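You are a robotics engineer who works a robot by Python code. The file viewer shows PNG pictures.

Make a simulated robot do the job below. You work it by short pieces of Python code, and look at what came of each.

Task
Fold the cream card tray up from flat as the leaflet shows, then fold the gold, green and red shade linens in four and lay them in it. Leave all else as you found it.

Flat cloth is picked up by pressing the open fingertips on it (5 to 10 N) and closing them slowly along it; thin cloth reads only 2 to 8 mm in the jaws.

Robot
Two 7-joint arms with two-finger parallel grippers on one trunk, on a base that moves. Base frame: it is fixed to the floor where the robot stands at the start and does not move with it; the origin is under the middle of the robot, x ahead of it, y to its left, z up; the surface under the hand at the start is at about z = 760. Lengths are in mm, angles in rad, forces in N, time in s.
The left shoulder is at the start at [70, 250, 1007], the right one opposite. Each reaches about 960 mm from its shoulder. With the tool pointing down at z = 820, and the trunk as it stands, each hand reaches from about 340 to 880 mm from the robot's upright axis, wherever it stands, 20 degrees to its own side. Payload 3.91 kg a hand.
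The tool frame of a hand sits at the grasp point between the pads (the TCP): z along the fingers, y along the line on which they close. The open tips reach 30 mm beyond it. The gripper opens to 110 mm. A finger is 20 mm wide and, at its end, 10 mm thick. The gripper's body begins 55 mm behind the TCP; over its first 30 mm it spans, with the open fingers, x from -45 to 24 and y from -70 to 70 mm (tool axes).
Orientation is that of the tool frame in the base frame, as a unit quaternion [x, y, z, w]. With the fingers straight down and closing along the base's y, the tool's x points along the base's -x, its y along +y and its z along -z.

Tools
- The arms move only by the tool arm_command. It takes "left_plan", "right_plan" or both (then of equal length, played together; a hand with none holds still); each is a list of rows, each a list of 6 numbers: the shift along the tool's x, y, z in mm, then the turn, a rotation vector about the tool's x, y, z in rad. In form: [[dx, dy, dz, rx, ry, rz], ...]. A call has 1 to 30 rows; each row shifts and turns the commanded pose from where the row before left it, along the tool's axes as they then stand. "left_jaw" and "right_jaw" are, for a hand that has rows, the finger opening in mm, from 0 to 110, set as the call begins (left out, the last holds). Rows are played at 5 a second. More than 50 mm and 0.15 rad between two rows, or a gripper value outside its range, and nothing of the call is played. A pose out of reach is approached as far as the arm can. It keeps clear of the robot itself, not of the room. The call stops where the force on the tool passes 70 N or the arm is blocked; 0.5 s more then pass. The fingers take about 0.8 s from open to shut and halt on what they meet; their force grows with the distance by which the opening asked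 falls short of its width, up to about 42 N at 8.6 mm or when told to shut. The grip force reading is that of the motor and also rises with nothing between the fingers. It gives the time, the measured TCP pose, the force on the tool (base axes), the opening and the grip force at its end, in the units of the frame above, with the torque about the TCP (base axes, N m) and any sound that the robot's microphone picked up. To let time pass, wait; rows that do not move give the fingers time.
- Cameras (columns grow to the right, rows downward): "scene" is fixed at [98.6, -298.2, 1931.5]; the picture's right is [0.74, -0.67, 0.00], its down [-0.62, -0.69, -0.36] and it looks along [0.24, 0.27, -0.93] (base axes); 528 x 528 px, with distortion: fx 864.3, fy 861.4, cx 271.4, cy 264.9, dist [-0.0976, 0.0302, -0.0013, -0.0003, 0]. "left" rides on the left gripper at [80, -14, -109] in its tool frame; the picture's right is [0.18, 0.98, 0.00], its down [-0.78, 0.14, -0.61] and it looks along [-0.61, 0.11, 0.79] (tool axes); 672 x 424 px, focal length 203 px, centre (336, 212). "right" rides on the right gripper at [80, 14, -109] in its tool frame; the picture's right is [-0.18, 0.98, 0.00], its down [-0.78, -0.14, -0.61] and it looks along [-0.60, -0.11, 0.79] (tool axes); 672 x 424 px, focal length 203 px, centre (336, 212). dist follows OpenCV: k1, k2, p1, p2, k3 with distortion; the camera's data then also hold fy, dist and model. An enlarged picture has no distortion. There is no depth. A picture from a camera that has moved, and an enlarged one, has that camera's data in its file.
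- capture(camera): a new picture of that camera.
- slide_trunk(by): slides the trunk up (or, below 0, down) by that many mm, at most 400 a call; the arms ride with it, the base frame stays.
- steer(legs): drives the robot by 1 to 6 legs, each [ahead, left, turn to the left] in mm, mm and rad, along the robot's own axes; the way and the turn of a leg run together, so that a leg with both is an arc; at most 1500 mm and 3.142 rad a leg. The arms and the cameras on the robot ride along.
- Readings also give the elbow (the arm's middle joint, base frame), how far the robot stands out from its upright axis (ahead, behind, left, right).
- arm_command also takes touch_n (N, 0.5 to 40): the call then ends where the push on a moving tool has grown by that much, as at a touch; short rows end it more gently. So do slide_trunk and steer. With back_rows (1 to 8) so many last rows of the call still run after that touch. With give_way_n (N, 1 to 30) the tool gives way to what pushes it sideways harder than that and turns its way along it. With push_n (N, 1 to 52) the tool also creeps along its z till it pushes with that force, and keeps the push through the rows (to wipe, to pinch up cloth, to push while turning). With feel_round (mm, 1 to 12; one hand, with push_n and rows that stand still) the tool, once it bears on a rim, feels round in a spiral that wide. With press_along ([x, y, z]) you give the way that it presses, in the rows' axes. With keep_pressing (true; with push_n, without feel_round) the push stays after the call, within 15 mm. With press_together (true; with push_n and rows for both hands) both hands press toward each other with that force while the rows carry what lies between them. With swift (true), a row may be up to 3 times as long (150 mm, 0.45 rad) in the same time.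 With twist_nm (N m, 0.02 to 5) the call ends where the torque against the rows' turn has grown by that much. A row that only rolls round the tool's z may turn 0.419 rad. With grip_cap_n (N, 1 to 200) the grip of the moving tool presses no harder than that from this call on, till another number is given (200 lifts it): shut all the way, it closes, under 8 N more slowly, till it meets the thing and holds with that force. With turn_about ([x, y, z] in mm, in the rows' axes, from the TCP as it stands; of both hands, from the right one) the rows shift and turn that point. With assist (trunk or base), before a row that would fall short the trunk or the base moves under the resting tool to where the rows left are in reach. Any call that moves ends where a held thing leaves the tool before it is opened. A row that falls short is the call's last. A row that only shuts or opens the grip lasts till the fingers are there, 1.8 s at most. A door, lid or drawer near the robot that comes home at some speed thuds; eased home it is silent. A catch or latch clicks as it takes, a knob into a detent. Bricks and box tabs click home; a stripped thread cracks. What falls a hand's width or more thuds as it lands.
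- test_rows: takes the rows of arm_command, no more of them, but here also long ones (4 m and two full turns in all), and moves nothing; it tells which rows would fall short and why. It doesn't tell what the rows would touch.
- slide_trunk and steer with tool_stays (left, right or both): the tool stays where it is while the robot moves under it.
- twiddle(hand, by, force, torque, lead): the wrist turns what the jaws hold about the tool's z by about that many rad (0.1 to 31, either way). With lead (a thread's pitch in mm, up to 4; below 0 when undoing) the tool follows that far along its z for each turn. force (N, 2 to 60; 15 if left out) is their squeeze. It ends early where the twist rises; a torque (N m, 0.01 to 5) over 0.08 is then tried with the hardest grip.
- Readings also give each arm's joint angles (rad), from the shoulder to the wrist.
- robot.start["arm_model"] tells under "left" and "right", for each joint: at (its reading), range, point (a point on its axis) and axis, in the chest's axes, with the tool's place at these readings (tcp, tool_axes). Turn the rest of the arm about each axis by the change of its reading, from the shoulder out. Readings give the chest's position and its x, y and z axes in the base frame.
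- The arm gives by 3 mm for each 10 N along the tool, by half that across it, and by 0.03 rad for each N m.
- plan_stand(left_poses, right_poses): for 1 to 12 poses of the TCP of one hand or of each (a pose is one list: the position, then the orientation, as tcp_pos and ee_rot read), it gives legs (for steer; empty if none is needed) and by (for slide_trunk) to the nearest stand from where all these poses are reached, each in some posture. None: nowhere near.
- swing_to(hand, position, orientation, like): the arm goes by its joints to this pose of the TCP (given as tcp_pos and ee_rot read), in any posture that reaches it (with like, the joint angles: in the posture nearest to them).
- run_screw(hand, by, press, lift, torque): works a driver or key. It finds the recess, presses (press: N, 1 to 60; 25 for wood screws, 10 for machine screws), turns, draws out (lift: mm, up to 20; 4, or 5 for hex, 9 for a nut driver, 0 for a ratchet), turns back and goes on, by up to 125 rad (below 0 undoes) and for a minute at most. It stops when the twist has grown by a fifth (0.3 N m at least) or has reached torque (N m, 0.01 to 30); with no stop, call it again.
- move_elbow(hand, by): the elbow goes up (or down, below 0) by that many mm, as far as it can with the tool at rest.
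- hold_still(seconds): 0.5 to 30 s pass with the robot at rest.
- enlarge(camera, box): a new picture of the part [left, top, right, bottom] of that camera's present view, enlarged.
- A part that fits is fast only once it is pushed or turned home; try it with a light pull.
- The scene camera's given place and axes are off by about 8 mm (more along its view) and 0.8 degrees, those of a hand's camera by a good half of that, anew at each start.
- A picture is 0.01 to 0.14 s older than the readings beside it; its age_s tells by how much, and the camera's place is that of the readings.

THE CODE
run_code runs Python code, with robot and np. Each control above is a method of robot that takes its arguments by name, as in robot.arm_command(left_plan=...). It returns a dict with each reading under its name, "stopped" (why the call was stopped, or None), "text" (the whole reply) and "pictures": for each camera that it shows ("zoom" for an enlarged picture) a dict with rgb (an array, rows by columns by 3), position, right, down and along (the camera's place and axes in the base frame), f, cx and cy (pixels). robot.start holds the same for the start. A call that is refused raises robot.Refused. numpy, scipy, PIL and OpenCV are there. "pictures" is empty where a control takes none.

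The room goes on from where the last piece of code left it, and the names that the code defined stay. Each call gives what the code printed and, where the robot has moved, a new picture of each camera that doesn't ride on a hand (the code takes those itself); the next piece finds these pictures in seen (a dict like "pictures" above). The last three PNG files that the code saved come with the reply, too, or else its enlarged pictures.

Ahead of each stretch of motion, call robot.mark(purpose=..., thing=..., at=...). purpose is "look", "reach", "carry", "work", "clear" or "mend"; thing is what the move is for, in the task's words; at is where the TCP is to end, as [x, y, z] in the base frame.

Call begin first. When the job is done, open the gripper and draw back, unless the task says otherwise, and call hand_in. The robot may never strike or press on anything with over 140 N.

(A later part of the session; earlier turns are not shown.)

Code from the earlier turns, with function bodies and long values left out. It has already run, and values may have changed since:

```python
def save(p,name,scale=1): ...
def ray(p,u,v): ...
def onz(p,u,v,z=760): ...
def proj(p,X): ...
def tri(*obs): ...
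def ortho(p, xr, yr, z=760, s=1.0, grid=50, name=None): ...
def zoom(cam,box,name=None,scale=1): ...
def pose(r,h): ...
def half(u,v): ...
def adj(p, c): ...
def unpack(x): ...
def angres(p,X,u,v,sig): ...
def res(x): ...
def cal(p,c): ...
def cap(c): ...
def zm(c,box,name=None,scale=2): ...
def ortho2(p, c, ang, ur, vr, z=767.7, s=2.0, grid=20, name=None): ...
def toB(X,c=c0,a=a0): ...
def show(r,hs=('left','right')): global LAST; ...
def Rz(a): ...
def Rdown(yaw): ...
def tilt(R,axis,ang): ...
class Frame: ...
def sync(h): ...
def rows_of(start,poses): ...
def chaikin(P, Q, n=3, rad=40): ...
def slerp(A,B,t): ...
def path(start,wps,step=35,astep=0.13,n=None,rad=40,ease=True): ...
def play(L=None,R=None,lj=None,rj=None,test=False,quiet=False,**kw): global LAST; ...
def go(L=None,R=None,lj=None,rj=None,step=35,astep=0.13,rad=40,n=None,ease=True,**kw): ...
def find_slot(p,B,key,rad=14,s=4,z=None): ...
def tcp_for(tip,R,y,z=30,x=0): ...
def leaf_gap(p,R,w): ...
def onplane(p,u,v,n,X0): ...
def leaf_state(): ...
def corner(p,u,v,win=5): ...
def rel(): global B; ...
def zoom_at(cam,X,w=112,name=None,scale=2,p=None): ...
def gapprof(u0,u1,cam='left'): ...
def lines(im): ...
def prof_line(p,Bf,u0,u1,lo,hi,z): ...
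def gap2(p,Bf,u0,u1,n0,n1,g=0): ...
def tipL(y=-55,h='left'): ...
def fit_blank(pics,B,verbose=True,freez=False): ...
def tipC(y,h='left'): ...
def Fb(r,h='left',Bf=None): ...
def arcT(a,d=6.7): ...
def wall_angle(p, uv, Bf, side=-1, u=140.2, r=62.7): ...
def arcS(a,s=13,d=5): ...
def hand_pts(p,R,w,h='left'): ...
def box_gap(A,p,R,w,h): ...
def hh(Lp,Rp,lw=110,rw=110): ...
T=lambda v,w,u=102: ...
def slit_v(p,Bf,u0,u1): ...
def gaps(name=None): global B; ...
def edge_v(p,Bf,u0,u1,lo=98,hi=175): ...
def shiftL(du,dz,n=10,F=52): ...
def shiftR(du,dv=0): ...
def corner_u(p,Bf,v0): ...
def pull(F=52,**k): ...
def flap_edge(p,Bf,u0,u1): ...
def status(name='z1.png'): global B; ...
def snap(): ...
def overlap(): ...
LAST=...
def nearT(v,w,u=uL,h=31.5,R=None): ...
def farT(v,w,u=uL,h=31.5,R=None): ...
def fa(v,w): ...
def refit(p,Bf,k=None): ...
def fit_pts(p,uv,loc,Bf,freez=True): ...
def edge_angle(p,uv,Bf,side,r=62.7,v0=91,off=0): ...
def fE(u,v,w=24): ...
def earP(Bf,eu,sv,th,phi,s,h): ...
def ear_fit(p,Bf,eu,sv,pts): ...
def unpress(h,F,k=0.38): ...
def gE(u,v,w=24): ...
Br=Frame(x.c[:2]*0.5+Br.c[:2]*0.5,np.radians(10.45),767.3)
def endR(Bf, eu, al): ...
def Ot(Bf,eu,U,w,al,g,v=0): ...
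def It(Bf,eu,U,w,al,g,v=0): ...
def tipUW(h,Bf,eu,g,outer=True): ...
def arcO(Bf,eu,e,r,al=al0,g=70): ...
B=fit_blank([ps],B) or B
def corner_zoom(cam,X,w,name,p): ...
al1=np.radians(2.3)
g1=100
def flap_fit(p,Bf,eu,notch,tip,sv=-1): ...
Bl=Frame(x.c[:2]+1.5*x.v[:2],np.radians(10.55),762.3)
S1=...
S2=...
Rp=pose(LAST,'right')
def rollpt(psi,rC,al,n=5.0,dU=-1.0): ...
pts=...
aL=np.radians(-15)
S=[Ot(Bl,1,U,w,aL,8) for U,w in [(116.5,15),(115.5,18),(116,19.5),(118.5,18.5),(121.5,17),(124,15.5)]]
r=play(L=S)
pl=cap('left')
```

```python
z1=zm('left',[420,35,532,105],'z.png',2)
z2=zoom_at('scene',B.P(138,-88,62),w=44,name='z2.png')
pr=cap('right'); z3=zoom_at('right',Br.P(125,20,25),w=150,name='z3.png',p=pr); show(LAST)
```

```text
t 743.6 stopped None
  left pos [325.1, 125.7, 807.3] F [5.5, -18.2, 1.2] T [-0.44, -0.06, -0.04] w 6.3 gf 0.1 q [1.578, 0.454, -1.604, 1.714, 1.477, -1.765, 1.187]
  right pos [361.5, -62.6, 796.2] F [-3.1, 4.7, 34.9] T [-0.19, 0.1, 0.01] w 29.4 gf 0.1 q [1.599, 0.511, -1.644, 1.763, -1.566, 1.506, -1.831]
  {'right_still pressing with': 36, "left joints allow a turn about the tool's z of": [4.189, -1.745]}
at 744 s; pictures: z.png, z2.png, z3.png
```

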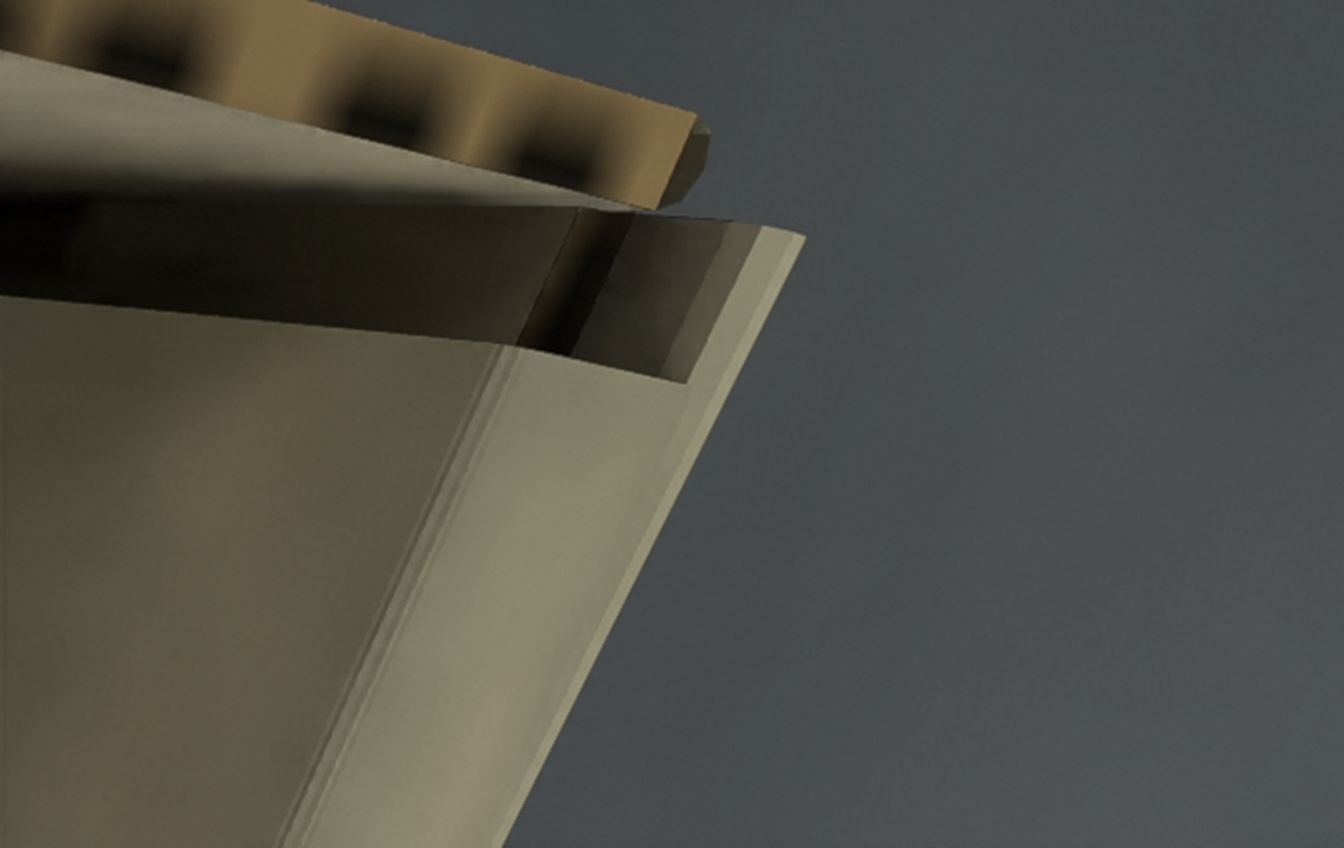

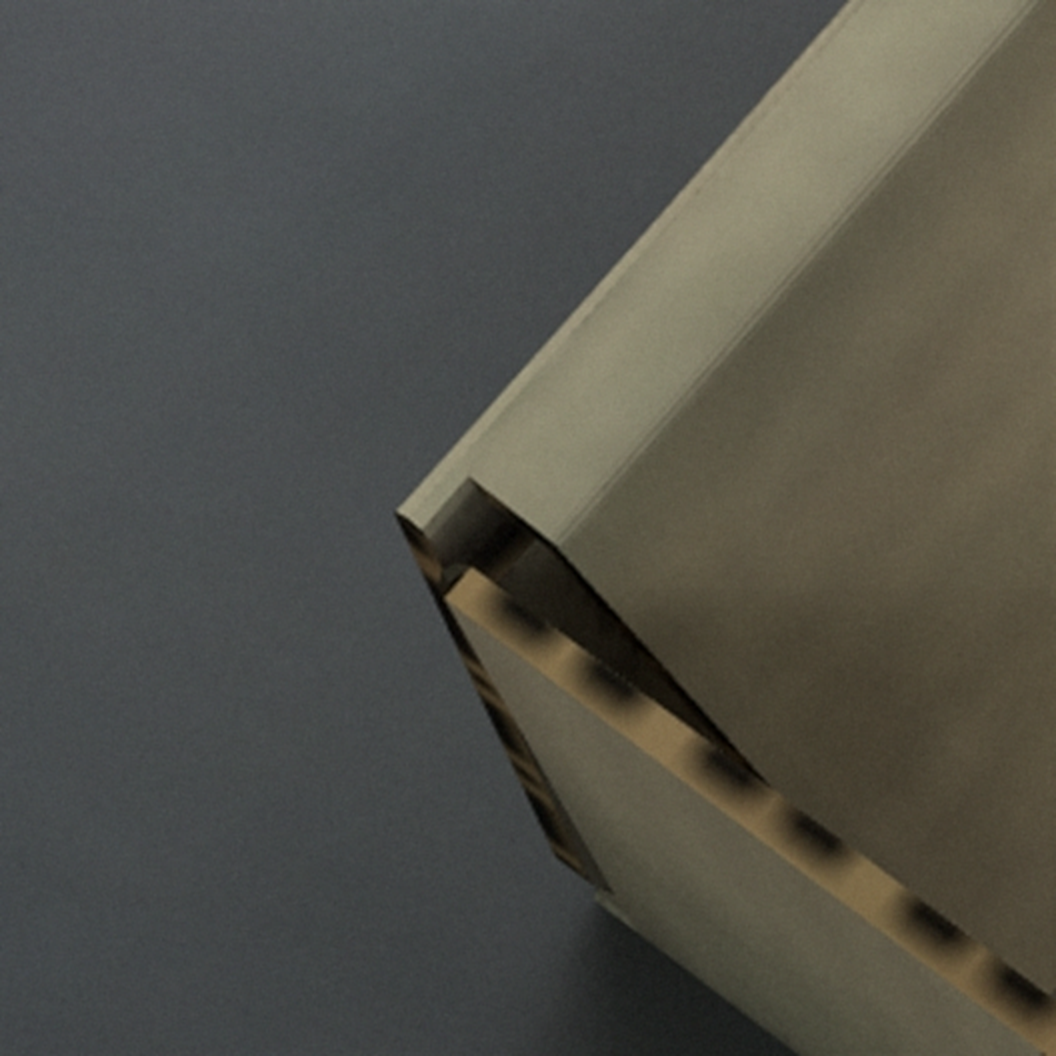

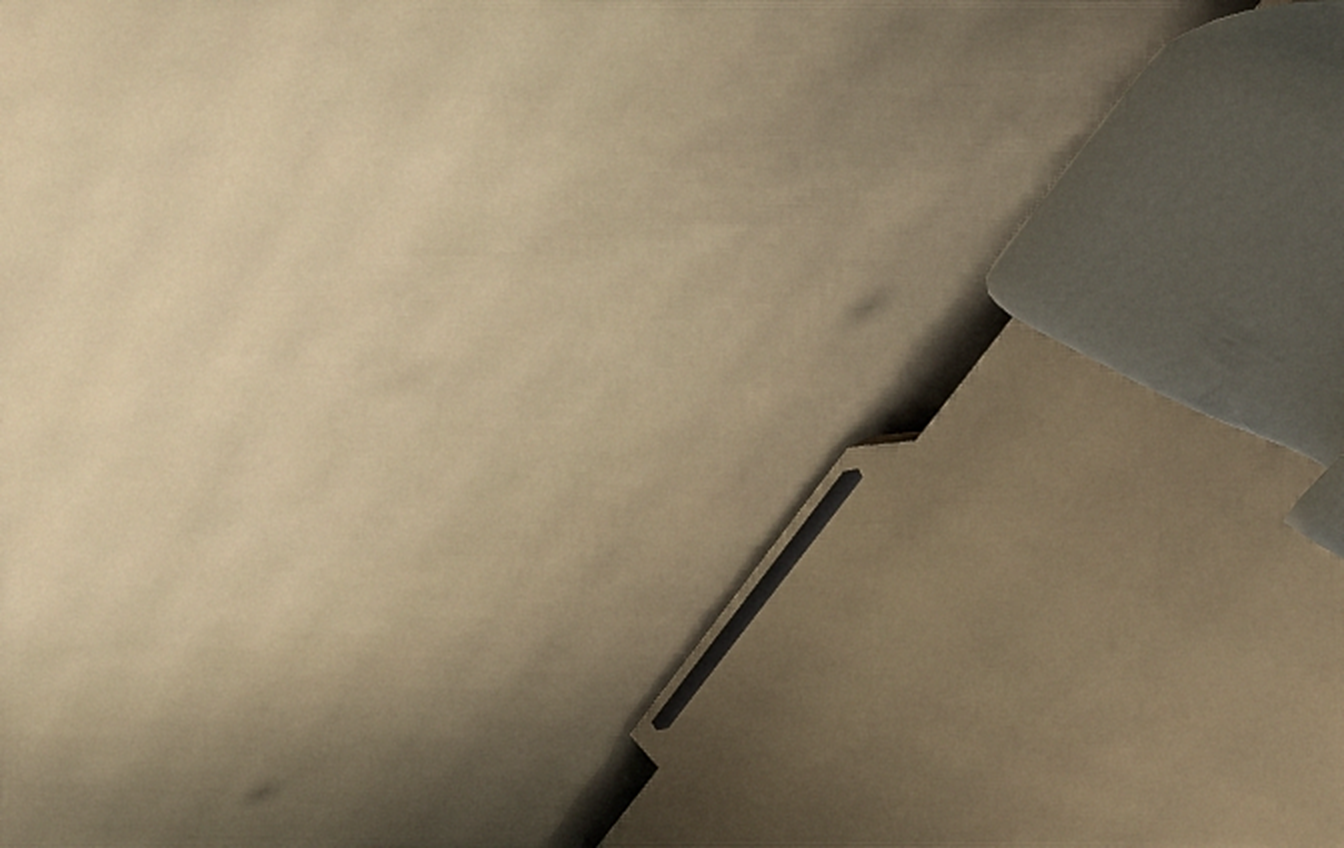

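```python
S=[Ot(Bl,1,U,w,aL,8) for U,w in [(124.5,19),(126,21),(128.5,21.5),(131,21.5)]]
r=play(L=S); print(tipUW('left',Bl,1,8),Fb(r),Fb(r,'right',Br))
pl=cap('left'); save(pl,'l.png',2); zoom_at('left',Bl.P(133,-45,3),w=112,name='z.png',p=pl)
```

```text
t 744.7 stopped None
  left pos [323.4, 133.8, 812.4] F [4.0, -17.3, 0.0] T [-0.47, -0.07, 0.0] w 6.4 gf 0.1 q [1.583, 0.473, -1.597, 1.723, 1.48, -1.77, 1.178]
  {'right_still pressing with': 36, "left joints allow a turn about the tool's z of": [4.189, -1.745]}
  err left [ 0.68 -6.32  0.92] 0.0222
[124.1  22.2  -0.3] [-17.74   0.76   0.  ] [ 9.13 -0.45 35.6 ]
at 745 s; pictures: scene, l.png, z.png
```

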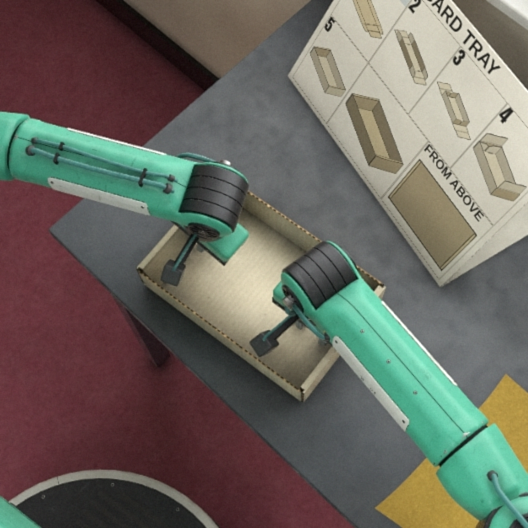

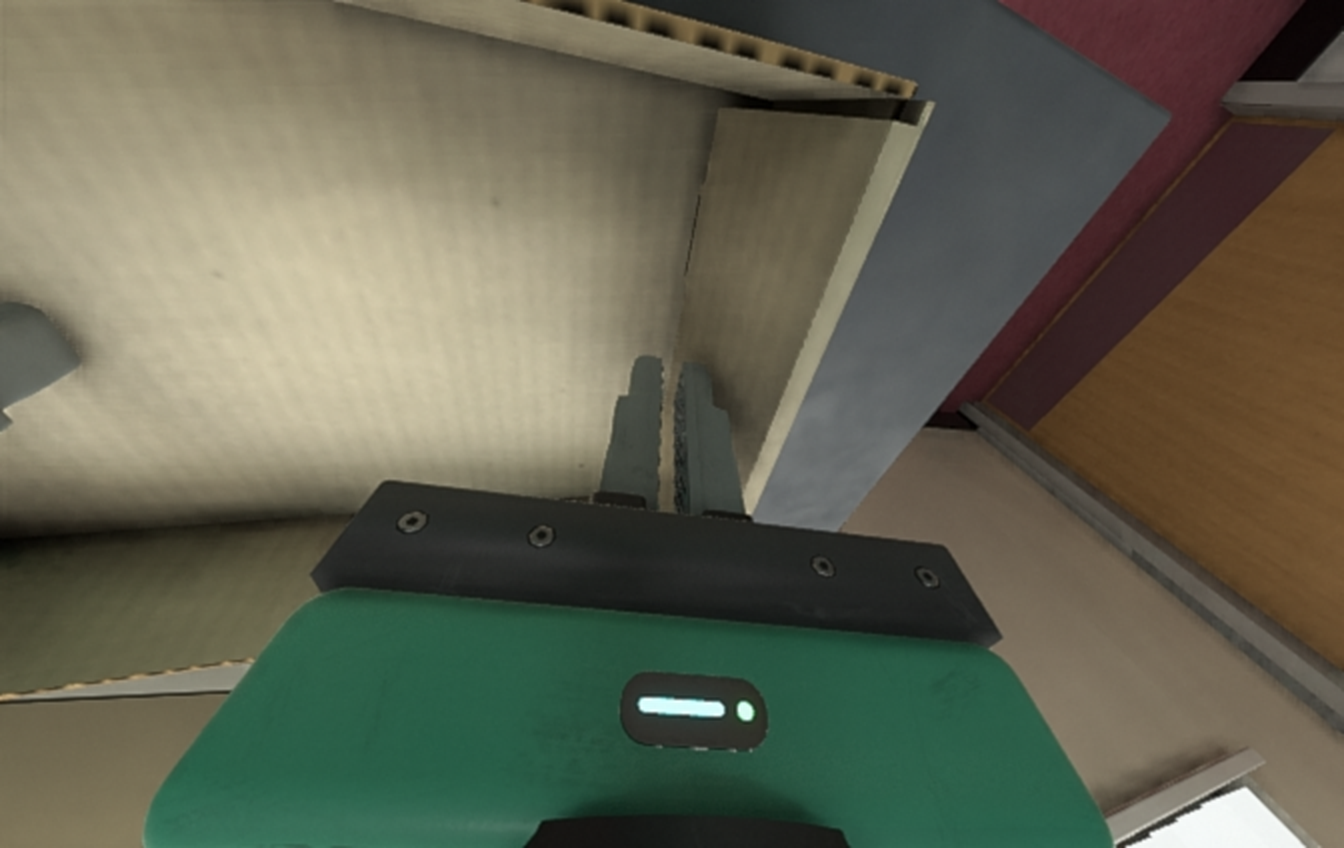

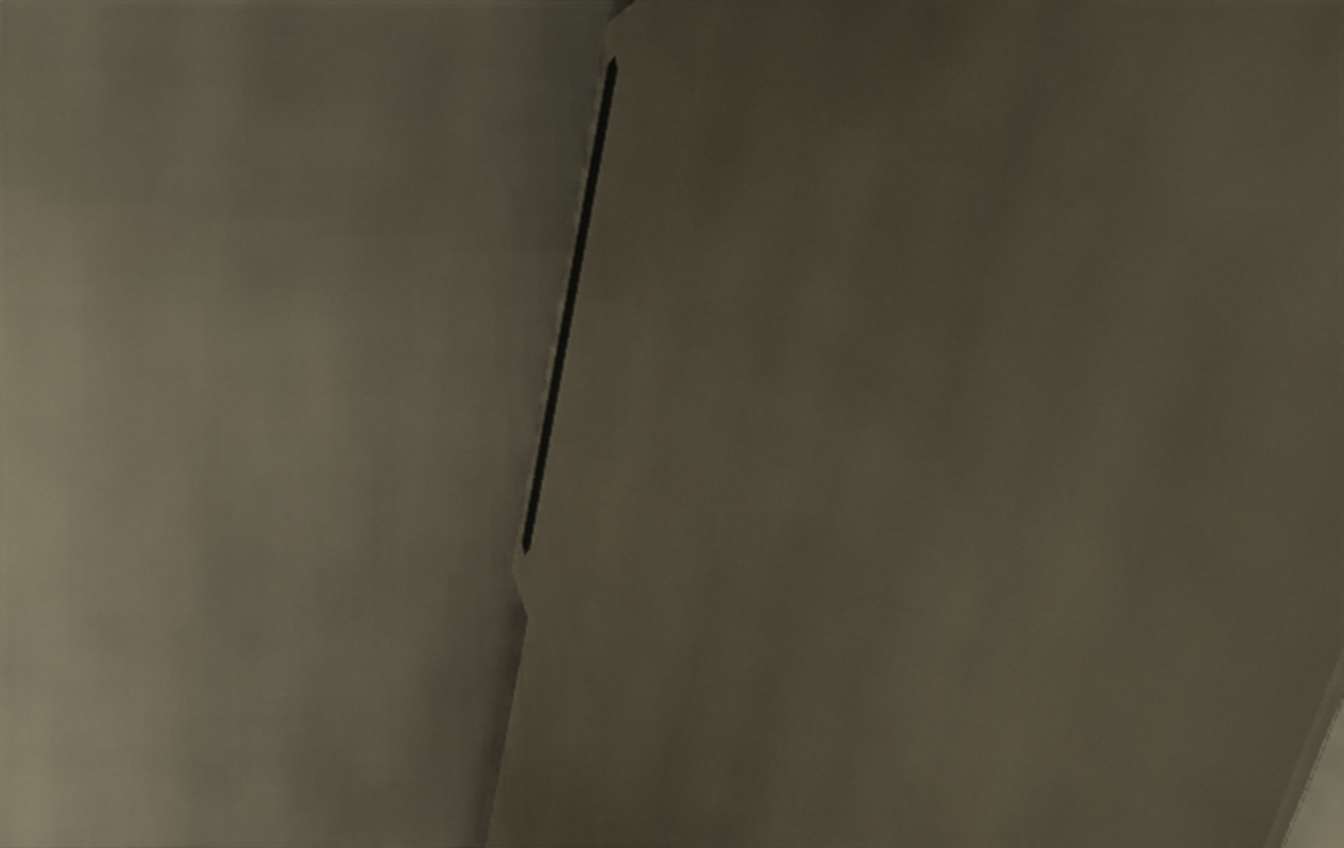

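```python
S=[Ot(Bl,1,U,w,aL,8) for U,w in [(134,21.3),(137,20.8),(140,20)]]
r=play(L=S); print(tipUW('left',Bl,1,8),Fb(r),Fb(r,'right',Br),Br.inv(pose(r,'right')[0]))
pl=cap('left'); save(pl,'l.png',2); zoom_at('left',Bl.P(139,-45,3),w=112,name='z.png',p=pl); pr=cap('right'); z3=zoom_at('right',Br.P(137,40,10),w=150,name='z3.png',p=pr)
```

```text
t 745.7 stopped None
  left pos [322.3, 138.3, 813.4] F [5.1, -27.8, 3.7] T [-0.7, -0.07, 0.02] w 5.2 gf 0.1 q [1.583, 0.489, -1.593, 1.73, 1.48, -1.765, 1.168]
  {'right_still pressing with': 36, "left joints allow a turn about the tool's z of": [4.014, -1.745]}
  err left [  1.23 -10.67   3.42] 0.0304
[128.5  23.1  -0.5] [-28.26  -0.08   3.7 ] [12.58  0.18 35.  ] [-89.47   1.74  28.6 ]
at 746 s; pictures: scene, l.png, z.png, z3.png
```

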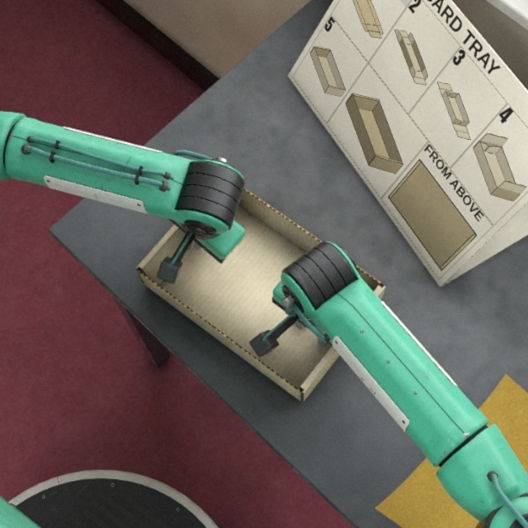

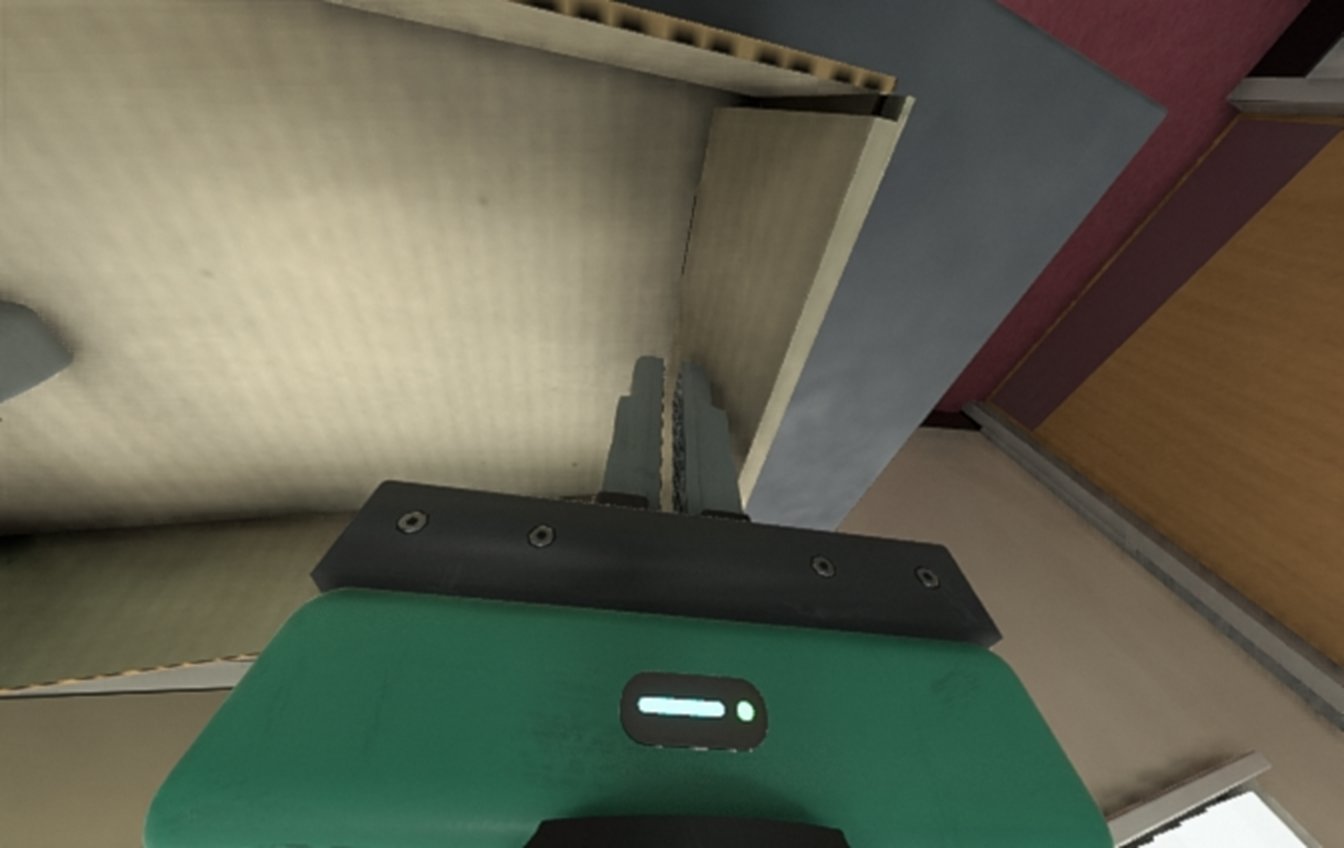

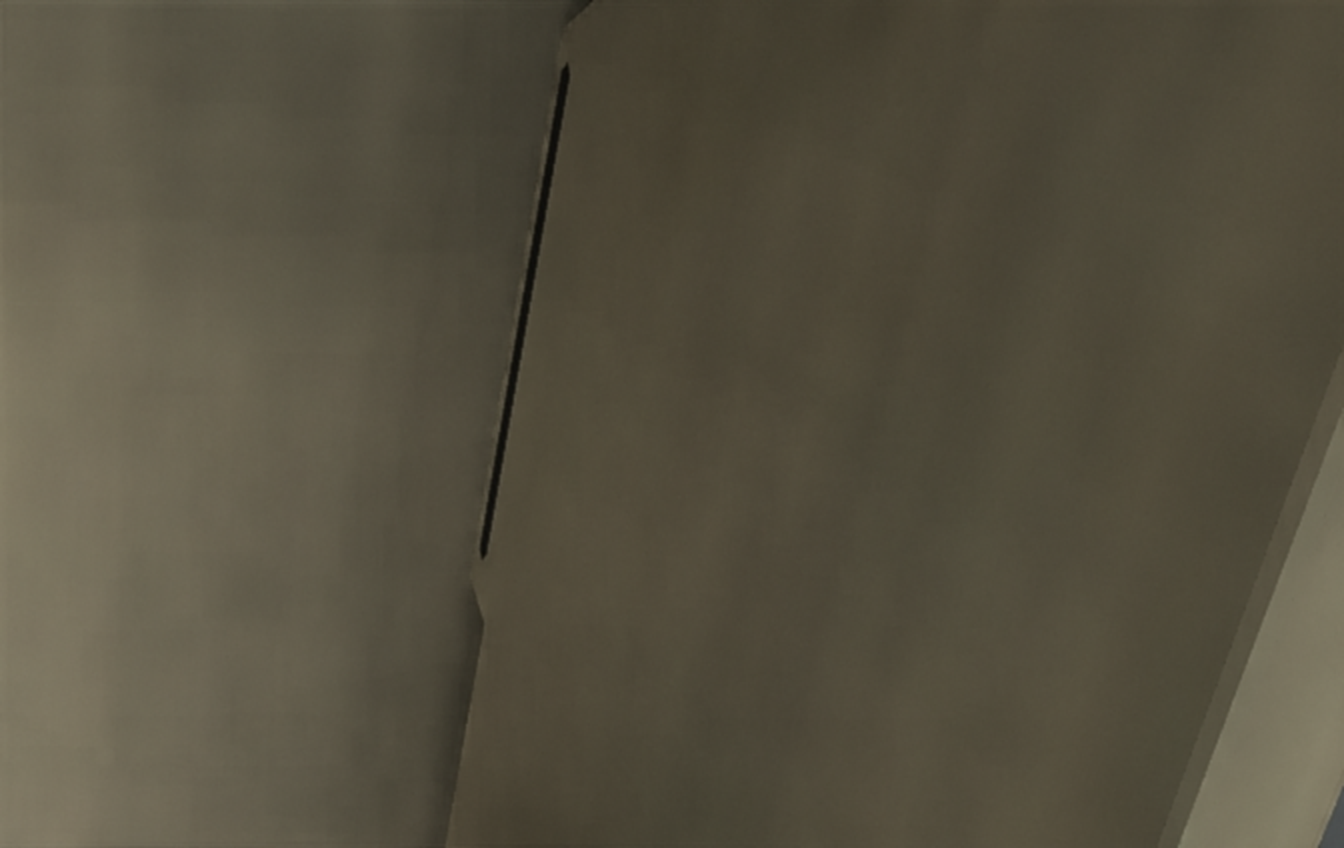

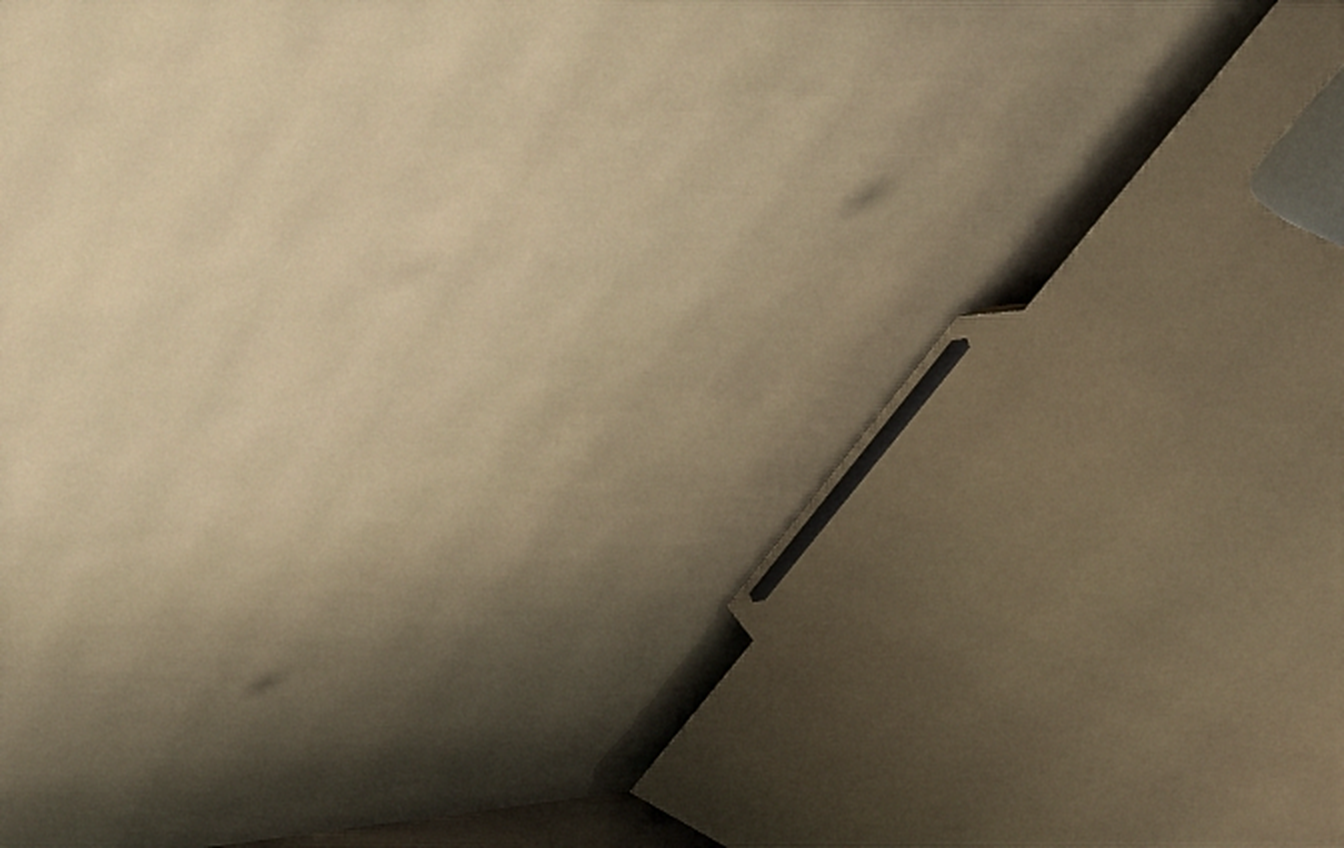

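```python
aL2=np.radians(-18)
S=[Ot(Bl,1,U,w,a_,8) for U,w,a_ in [(132,21.5,aL),(125,21.5,aL),(121,16,np.radians(-16.5)),(120,10,aL2),(120.5,7.5,aL2)]]
print([hh(s,pose(LAST,'right'),8,30) for s in S])
r=play(L=S,quiet=True); print(tipUW('left',Bl,1,8),Fb(r),Fb(r,'right',Br))
pl=cap('left'); save(pl,'l0.png',2)
S=[Ot(Bl,1,U,w,aL2,8) for U,w in [(124,7.5),(128,7.8),(132,8),(136,8),(139,8),(141,8)]]
r=play(L=S); print(tipUW('left',Bl,1,8),Fb(r),Fb(r,'right',Br),Br.inv(pose(r,'right')[0]))
pl=cap('left'); save(pl,'l.png',2); zoom_at('left',Bl.P(139,-45,3),w=112,name='z.png',p=pl)
```

```text
[31, 25, 18, 14, 14]
[120.7   7.4   0.5] [-0.48  0.42  0.6 ] [ 6.72 -0.59 35.9 ]
t 748.7 stopped None
  left pos [322.1, 142.1, 800.2] F [4.1, -17.4, 4.0] T [-0.33, -0.04, 0.0] w 6.6 gf 0.0 q [1.62, 0.464, -1.689, 1.717, 1.485, -1.738, 1.182]
  {'right_still pressing with': 36, "left joints allow a turn about the tool's z of": [4.189, -1.745]}
  err left [ 0.95 -6.45  2.91] 0.0216
[133.9  10.6  -0. ] [-17.86   0.84   4.  ] [10.36  0.08 35.2 ] [-89.39   1.86  28.6 ]
at 749 s; pictures: scene, l0.png, l.png, z.png
```

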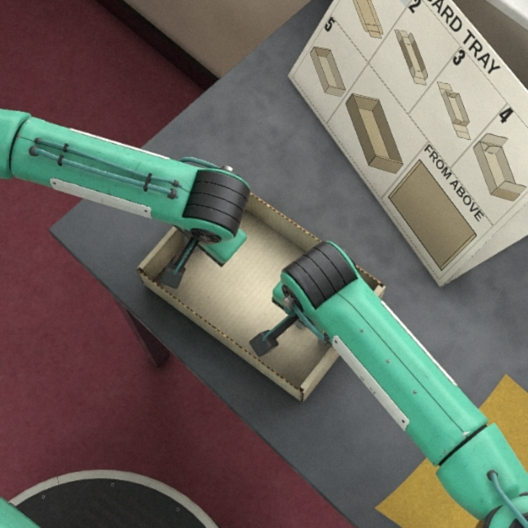

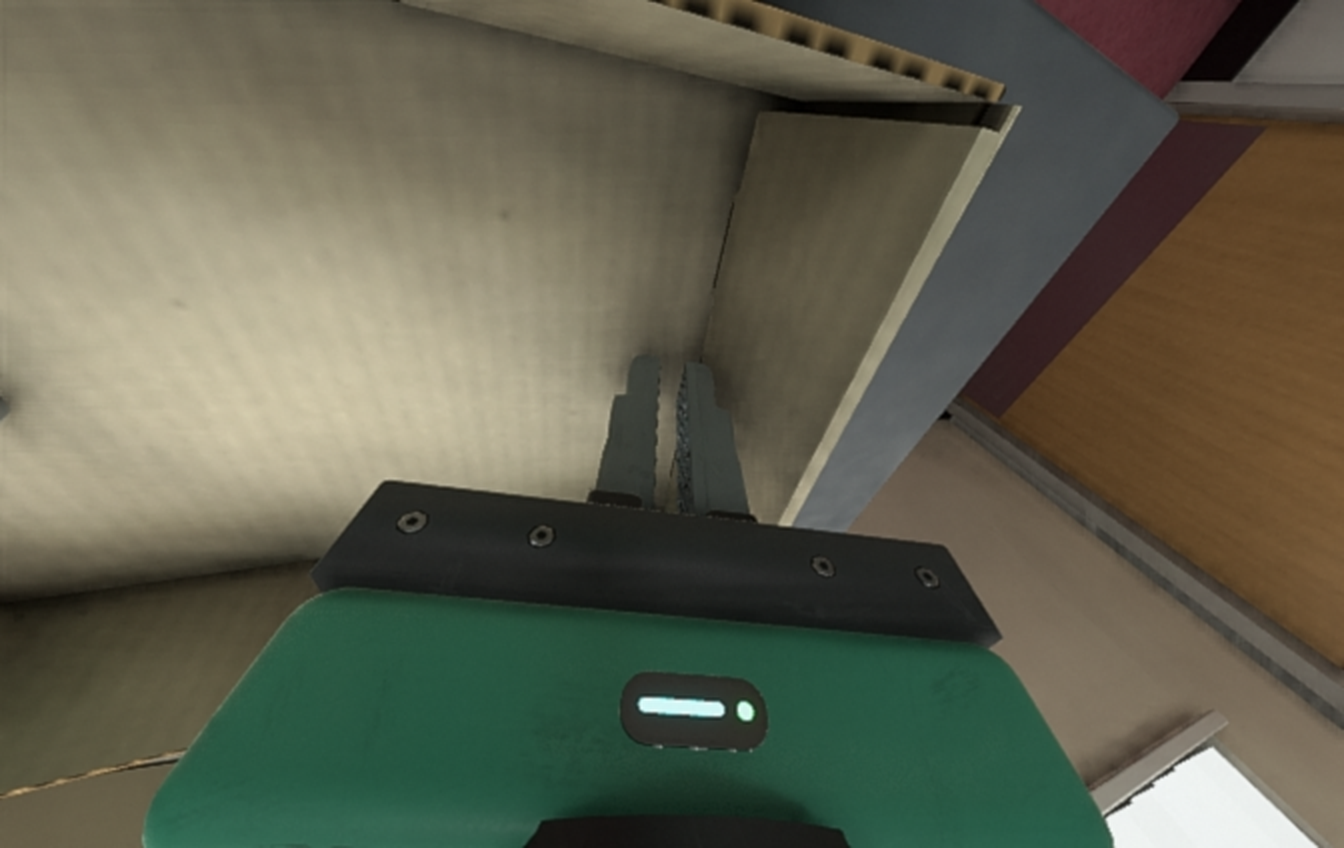

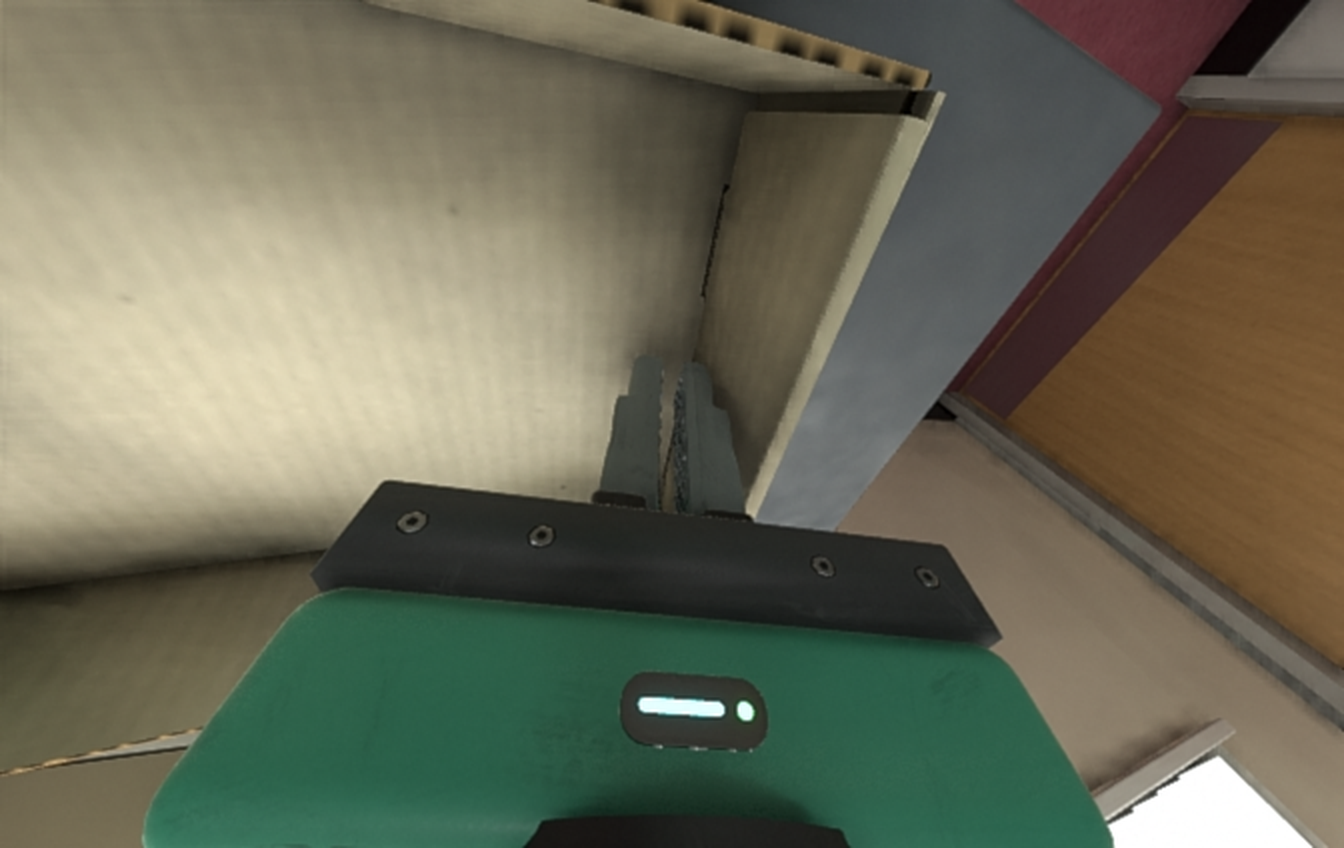

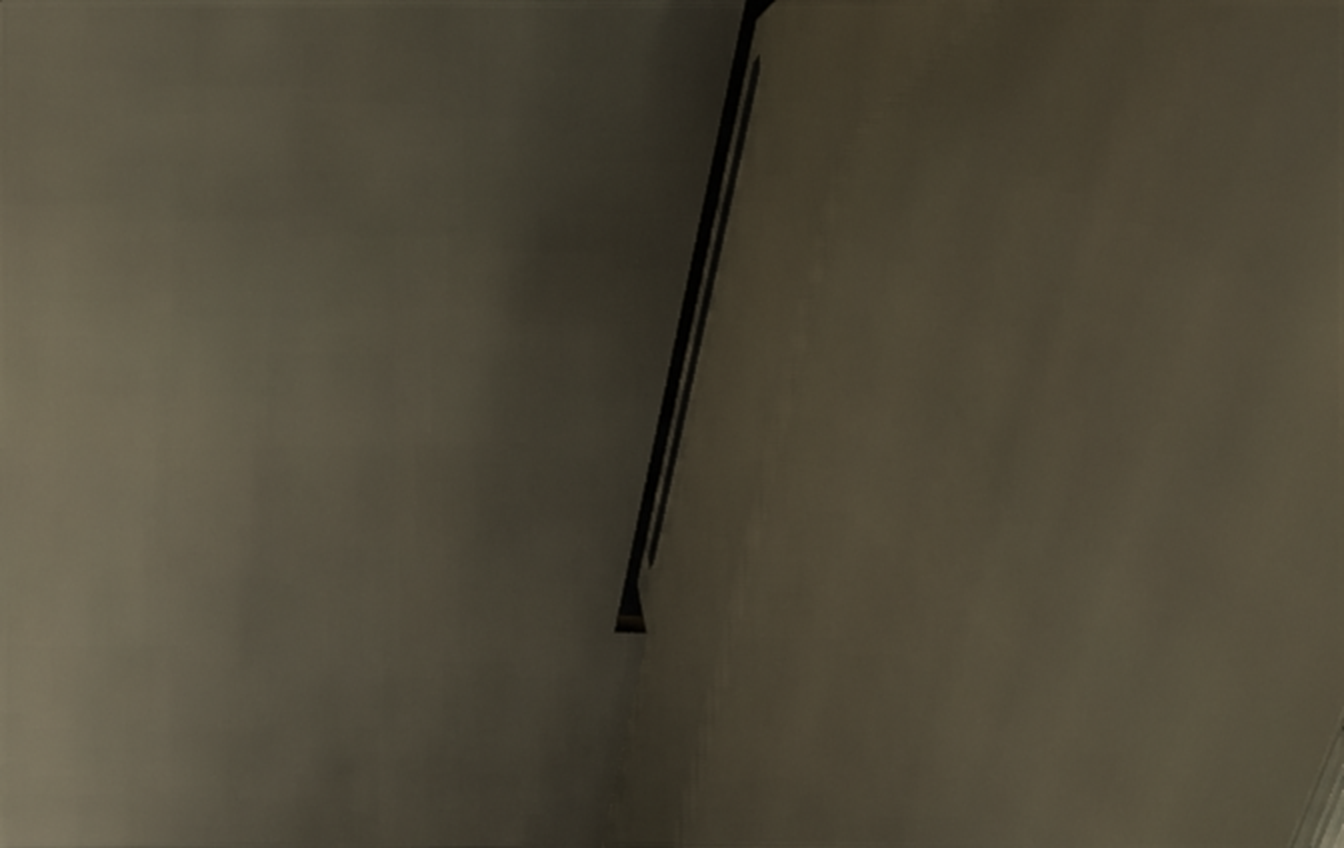

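```python
S=[Ot(Bl,1,U,w,aL2,8) for U,w in [(141,5),(141,2),(141,-0.5),(141,-1)]]
r=play(L=S); print(tipUW('left',Bl,1,8),Fb(r))
pl=cap('left'); zoom_at('left',Bl.P(139,-48,3),w=112,name='z.png',p=pl)
```

```text
t 749.7 stopped None
  left pos [322.4, 141.6, 797.6] F [1.4, -17.3, 17.0] T [-0.08, 0.12, 0.07] w 7.1 gf 0.1 q [1.614, 0.457, -1.693, 1.71, 1.478, -1.74, 1.182]
  {'right_still pressing with': 36, "left joints allow a turn about the tool's z of": [4.189, -1.745], 'heard': 'click, click'}
  err left [ 1.25 -6.95  9.31] 0.0164
[133.6   8.1   0.2] [-17.26  -1.79  17.  ]
at 750 s; pictures: scene, z.png
```

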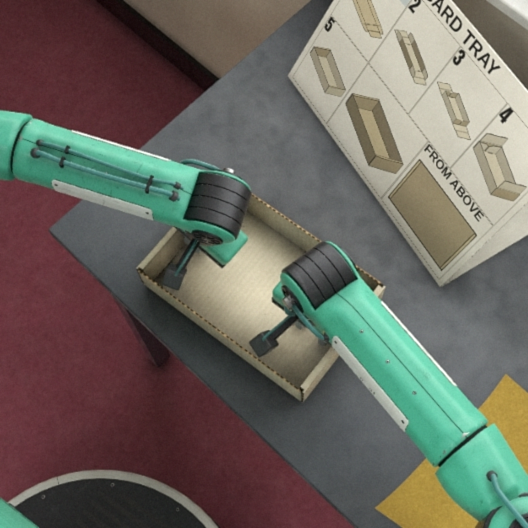

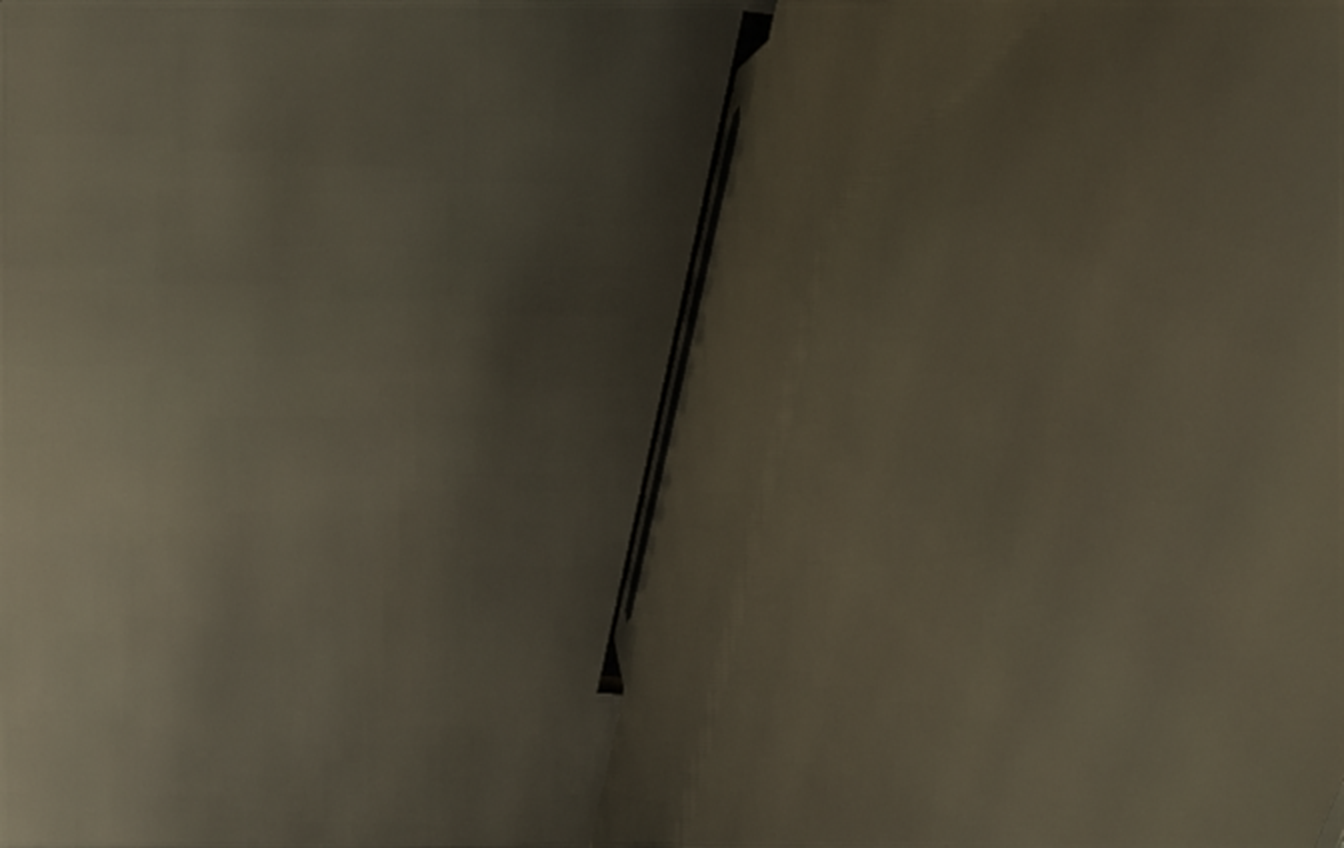

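```python
robot.mark(purpose='clear',thing='cream card tray',at=list(Bl.P(110,0,130)))
wp=[Ot(Bl,1,135,4,aL2,8),Ot(Bl,1,124,9,aL2,8),Ot(Bl,1,116,25,np.radians(-10),8),Ot(Bl,1,112,60,np.radians(-2),8),(Bl.P(112,5,150),Rdown(Bl.a))]
print([hh(s,pose(LAST,'right'),8,30) for s in wp])
r=go(L=wp[:2],step=7,rad=0,ease=False,quiet=True); print(Fb(r),r.get('heard'))
r=go(L=wp[2:],step=28,rad=10); sync('left')
pl=cap('left'); save(pl,'l.png',2); ps=cap('scene'); zm('scene',[376,130,528,300],'z.png',2); save(ps,'s.png',2)
```

```text
[28, 17, 28, 47, 66]
[ 0.01  0.51 -0.2 ] None
t 753.0 stopped None
  left pos [327.6, 134.3, 913.2] F [0.1, 0.0, -0.2] T [-0.01, 0.0, 0.0] w 8.4 gf 0.0 q [1.709, 0.55, -1.484, 1.705, 1.709, -1.712, 1.11]
  {'right_still pressing with': 36, "left joints allow a turn about the tool's z of": [4.014, -1.92]}
  err left [-1.21 -0.44  0.9 ] 0.0048
at 753 s; pictures: scene, l.png, z.png, s.png
```

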